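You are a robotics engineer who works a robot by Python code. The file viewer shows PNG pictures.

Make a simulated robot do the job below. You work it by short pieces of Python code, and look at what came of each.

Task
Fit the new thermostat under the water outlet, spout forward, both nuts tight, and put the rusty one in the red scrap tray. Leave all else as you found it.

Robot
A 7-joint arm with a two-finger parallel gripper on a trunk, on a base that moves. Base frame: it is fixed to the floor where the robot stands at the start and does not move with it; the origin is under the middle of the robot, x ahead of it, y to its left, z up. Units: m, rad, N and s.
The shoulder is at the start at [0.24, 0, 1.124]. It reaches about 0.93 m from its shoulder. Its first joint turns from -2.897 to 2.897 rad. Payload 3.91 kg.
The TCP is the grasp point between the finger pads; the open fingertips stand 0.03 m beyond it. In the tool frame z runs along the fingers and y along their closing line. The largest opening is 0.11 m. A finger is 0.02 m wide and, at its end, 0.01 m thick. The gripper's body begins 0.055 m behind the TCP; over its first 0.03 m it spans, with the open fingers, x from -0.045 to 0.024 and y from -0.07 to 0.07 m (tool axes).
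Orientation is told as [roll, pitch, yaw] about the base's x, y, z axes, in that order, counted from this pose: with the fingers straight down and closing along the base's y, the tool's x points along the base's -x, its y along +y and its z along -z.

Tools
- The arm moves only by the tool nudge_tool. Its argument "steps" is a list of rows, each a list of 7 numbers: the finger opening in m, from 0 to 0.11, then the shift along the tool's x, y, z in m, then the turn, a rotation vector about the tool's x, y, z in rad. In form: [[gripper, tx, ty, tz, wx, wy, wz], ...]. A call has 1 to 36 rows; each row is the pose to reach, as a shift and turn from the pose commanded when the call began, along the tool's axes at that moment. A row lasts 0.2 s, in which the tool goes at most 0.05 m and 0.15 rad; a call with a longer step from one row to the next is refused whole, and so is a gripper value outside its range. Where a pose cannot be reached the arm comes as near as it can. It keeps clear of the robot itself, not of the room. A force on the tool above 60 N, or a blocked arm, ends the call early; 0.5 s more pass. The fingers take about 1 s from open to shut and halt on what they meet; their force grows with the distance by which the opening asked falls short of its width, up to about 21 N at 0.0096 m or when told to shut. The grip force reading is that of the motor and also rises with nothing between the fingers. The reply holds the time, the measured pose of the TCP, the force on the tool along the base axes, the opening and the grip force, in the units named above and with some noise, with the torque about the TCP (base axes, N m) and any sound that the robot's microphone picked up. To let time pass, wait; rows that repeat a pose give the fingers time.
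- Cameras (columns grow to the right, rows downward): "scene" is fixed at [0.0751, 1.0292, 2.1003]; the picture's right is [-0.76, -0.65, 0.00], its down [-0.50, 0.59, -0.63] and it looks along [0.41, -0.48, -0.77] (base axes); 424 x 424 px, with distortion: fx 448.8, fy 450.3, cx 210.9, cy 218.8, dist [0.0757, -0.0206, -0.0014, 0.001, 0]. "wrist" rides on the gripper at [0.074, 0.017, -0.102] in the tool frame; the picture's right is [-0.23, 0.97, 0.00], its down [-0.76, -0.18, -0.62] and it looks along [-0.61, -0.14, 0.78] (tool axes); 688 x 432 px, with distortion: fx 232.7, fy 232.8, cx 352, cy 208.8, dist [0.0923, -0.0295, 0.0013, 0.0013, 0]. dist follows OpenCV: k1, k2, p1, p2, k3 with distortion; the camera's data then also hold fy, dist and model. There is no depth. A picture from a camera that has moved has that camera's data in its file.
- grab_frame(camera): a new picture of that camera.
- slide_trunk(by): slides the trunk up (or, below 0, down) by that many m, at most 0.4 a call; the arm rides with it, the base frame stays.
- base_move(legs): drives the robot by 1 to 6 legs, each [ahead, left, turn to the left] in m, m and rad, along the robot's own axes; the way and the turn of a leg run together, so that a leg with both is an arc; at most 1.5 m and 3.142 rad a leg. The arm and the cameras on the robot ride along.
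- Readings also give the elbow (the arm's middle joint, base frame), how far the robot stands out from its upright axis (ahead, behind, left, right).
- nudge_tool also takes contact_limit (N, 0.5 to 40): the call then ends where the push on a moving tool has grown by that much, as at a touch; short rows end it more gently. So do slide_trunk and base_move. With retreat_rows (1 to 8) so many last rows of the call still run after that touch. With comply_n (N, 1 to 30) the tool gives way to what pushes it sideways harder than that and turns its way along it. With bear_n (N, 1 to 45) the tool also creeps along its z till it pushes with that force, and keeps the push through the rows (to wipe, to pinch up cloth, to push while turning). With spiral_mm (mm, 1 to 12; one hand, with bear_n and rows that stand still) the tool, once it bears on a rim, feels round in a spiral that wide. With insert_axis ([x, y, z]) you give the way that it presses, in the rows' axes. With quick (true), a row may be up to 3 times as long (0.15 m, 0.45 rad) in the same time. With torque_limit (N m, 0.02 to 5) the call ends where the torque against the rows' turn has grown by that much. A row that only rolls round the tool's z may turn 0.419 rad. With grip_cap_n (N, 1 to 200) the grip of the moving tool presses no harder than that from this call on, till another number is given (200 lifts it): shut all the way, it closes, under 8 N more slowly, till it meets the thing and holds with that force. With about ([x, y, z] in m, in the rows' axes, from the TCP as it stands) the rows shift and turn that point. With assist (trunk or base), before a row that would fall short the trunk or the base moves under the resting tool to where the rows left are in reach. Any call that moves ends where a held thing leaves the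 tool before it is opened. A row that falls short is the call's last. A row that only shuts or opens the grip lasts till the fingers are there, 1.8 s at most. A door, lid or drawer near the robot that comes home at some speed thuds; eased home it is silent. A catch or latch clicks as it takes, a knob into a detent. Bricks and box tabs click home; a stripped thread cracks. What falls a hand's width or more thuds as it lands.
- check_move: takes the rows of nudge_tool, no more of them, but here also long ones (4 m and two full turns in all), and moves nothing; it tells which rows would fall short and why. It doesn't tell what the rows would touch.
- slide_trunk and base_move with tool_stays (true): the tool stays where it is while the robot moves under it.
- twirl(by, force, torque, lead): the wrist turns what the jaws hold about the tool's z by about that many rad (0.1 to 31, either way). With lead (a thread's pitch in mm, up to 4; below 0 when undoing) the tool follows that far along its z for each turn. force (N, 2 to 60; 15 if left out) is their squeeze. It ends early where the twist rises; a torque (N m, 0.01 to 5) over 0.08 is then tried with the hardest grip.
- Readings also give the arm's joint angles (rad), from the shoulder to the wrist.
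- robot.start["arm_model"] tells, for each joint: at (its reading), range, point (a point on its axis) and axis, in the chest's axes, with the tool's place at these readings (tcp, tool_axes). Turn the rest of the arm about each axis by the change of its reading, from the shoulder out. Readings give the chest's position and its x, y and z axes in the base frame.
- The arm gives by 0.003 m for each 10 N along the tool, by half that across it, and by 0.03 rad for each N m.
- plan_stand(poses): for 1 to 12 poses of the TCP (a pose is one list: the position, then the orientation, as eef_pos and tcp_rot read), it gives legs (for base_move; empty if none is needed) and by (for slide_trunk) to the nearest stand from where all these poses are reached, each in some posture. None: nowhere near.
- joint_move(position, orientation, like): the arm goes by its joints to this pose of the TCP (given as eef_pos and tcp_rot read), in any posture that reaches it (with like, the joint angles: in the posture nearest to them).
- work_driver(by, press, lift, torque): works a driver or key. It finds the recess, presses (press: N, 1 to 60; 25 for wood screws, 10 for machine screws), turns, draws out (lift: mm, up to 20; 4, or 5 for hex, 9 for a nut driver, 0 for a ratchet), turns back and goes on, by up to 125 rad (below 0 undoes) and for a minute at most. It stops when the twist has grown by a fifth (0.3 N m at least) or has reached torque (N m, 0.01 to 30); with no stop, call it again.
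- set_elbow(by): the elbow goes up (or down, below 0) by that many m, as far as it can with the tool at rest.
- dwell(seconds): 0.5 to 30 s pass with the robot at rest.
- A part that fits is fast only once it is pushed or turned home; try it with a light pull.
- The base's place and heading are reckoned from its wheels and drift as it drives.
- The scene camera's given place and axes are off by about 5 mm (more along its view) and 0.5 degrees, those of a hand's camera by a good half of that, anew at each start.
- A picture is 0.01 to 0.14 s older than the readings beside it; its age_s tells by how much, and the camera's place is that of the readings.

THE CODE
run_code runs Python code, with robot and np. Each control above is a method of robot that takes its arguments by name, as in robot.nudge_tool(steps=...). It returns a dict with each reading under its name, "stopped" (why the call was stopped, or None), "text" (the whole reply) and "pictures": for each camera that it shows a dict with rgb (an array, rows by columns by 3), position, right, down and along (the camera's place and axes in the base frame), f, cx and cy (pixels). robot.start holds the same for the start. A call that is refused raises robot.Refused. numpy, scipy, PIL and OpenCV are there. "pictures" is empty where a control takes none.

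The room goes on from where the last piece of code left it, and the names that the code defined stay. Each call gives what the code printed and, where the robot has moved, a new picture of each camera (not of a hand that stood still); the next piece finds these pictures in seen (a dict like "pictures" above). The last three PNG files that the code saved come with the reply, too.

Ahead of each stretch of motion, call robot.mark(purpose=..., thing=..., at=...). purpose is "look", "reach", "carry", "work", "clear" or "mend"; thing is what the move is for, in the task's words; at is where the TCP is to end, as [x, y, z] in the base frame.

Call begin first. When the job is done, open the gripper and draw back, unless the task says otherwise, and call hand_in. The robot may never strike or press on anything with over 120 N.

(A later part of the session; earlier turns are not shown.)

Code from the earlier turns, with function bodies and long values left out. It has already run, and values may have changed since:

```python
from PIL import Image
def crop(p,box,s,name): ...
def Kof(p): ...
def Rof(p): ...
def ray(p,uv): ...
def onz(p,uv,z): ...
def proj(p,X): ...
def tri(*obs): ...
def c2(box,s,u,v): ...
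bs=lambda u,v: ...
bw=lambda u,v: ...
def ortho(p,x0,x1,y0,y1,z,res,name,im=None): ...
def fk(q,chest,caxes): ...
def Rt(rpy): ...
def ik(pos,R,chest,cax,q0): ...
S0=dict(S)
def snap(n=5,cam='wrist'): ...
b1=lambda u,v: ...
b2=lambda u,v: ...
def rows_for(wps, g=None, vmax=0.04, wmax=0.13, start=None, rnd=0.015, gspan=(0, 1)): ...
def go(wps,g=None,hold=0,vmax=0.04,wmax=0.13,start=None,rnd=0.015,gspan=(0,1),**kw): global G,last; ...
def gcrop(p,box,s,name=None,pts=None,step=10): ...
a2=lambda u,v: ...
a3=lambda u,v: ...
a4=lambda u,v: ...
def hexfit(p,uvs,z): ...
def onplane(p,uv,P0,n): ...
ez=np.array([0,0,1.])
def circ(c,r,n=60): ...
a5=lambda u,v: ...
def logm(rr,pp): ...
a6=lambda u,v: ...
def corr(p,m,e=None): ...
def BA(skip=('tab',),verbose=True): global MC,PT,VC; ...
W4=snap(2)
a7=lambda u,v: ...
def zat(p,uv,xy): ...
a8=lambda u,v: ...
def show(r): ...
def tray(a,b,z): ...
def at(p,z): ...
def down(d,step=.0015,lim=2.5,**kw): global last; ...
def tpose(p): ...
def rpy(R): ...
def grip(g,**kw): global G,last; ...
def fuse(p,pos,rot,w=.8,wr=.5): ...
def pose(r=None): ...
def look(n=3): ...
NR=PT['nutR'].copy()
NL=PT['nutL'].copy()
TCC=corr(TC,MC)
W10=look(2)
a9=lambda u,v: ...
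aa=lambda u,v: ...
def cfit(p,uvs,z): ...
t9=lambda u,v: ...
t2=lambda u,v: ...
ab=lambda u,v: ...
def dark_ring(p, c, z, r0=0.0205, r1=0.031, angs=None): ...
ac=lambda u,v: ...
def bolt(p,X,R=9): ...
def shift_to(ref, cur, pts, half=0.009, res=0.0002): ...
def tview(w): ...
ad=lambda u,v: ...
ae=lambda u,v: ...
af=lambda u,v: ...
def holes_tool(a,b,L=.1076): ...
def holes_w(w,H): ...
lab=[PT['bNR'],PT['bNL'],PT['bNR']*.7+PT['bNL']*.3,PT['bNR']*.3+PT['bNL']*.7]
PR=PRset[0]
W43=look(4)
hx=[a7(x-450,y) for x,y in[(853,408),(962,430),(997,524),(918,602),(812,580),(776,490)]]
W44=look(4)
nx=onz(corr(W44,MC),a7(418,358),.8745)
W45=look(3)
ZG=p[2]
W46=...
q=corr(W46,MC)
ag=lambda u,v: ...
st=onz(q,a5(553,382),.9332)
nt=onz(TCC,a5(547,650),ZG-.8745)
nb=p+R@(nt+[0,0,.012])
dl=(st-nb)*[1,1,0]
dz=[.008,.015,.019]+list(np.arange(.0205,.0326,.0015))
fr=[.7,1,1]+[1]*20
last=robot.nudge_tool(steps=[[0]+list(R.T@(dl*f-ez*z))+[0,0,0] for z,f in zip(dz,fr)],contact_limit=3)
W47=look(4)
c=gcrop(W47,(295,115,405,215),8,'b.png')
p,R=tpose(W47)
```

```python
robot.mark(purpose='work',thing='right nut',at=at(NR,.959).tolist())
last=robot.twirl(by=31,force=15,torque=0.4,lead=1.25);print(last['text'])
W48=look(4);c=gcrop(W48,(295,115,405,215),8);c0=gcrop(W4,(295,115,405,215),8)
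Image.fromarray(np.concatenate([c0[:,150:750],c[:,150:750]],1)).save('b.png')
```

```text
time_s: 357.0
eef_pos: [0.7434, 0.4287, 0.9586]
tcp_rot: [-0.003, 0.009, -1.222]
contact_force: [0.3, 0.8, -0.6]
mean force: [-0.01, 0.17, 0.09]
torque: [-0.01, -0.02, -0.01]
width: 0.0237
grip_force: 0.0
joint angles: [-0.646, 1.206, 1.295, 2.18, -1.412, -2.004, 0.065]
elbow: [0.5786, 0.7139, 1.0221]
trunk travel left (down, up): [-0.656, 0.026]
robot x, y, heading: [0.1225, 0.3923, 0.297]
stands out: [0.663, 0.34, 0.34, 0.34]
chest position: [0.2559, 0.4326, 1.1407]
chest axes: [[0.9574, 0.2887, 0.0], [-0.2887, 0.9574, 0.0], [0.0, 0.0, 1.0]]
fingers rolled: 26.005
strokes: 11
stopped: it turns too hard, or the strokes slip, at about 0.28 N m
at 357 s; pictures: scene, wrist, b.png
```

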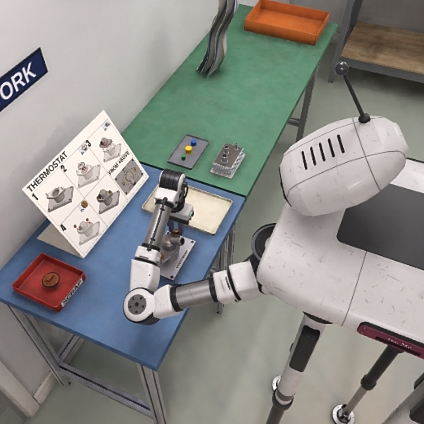

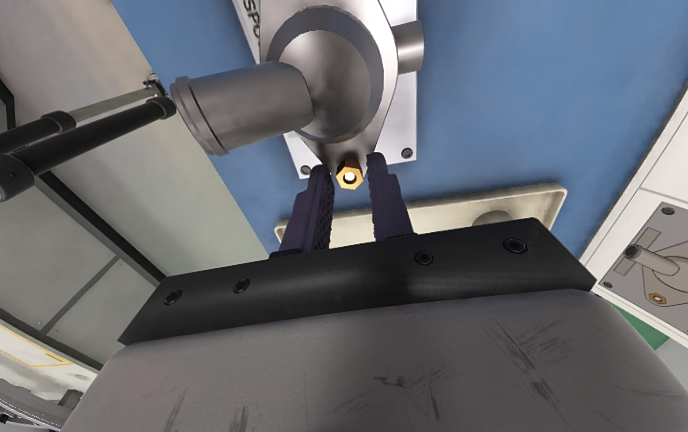

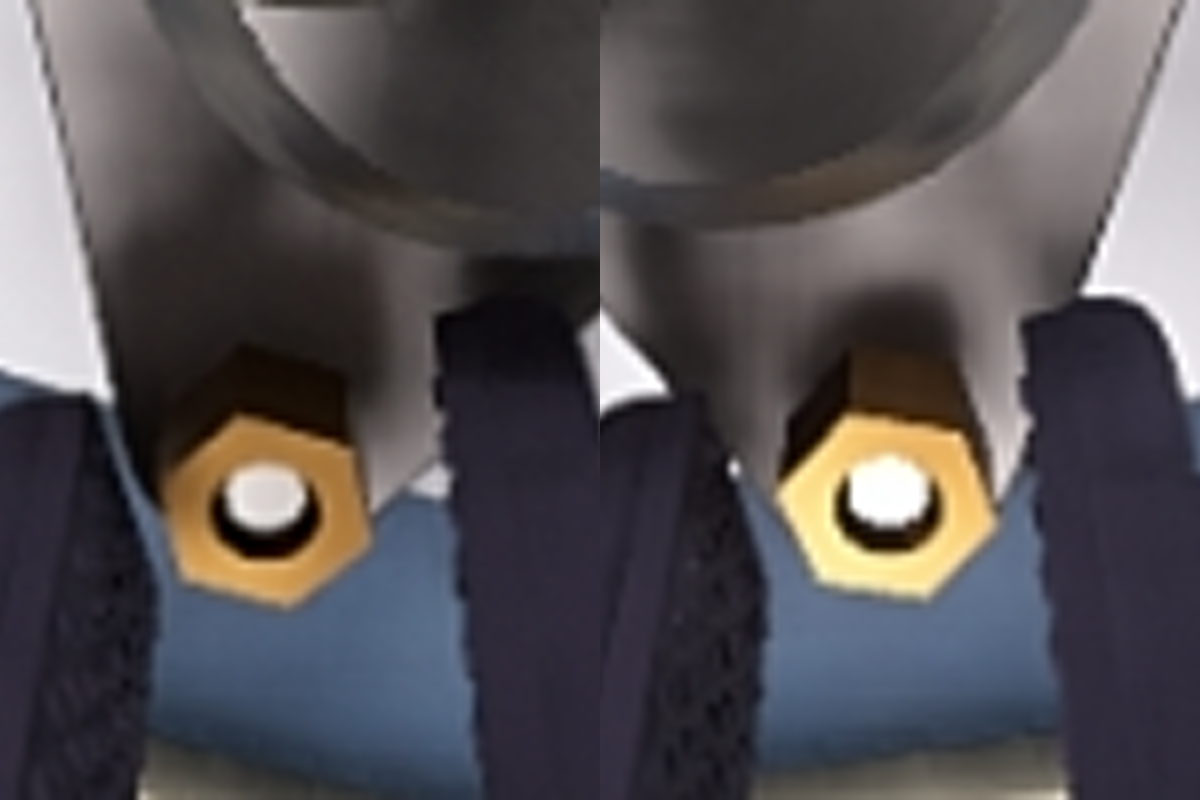

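```python
G=.024;p,R=pose()
robot.mark(purpose='clear',thing='right nut',at=[.70,.45,1.13])
go([(at(p,1.04),None),([.70,.45,1.13],-1.0)],g=.09,gspan=(.5,1),vmax=.035)
W49=look(5);gcrop(W49,(270,10,450,170),6,'a.png')
S2=snap(5,'scene')
Image.fromarray(np.concatenate([gcrop(S0,(0,100,260,330),3),gcrop(S2,(0,100,260,330),3)],1)).save('b.png')
q=corr(W48,MC);print('right nut top',zat(q,a7(889-450,505),NR),'before',zat(VC['W4'],a7(416,512),NR))
```

```text
{'time_s': 358.9, 'eef_pos': [0.701, 0.4502, 1.1307], 'tcp_rot': [0.002, -0.001, -1.002], 'contact_force': [0.3, -0.4, -0.4], 'torque': [0.03, 0.03, 0.01], 'width': 0.0902, 'grip_force': 0.0, 'joint angles': [-0.838, 1.85, 1.134, 2.166, -2.051, -1.752, -0.14], 'elbow': [0.5263, 0.7571, 1.2521], 'stopped': None}
["joints allow a turn about the tool's z of: [3.142, -2.967]"]
right nut top [0.7434 0.4278 0.9357] before [0.7431 0.4277 0.9363]
at 359 s; pictures: scene, wrist, a.png, b.png
```

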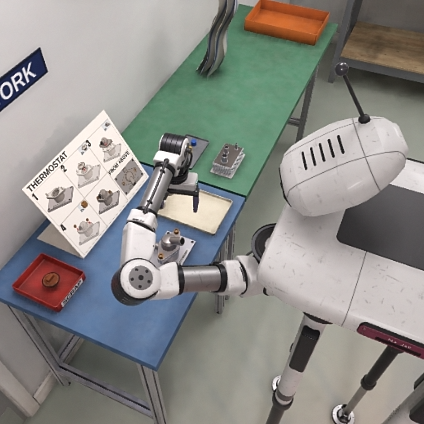

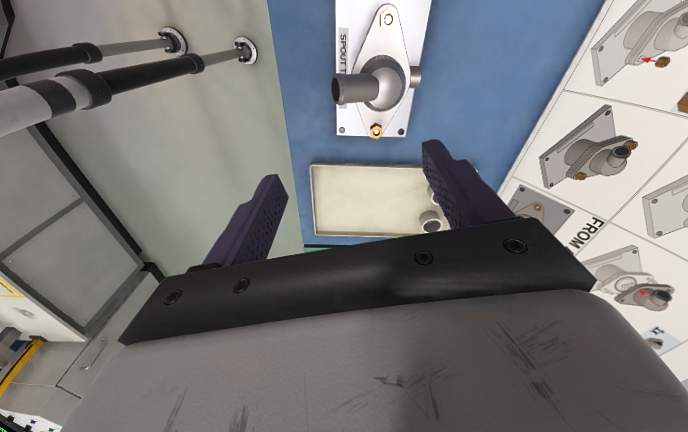

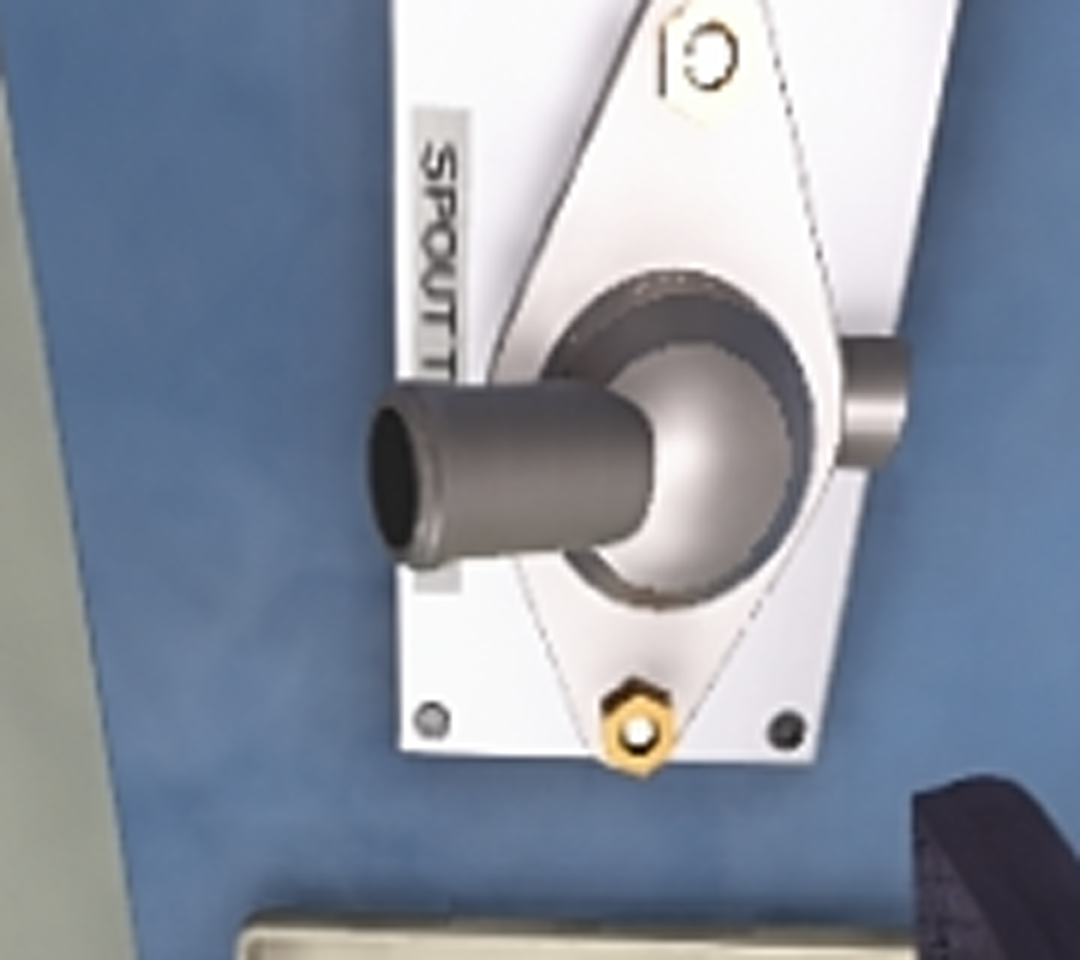

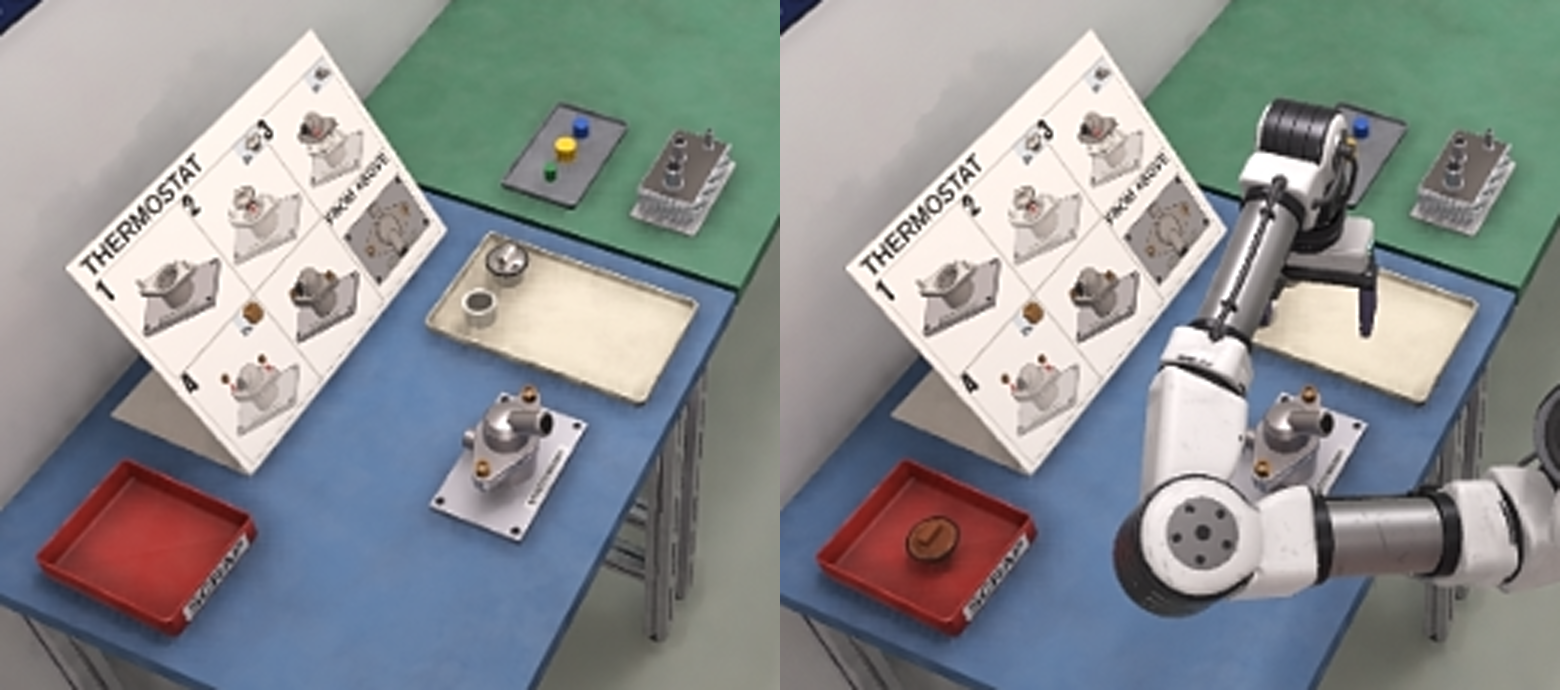

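Request:
hand_in()

```text
Handed in.
```

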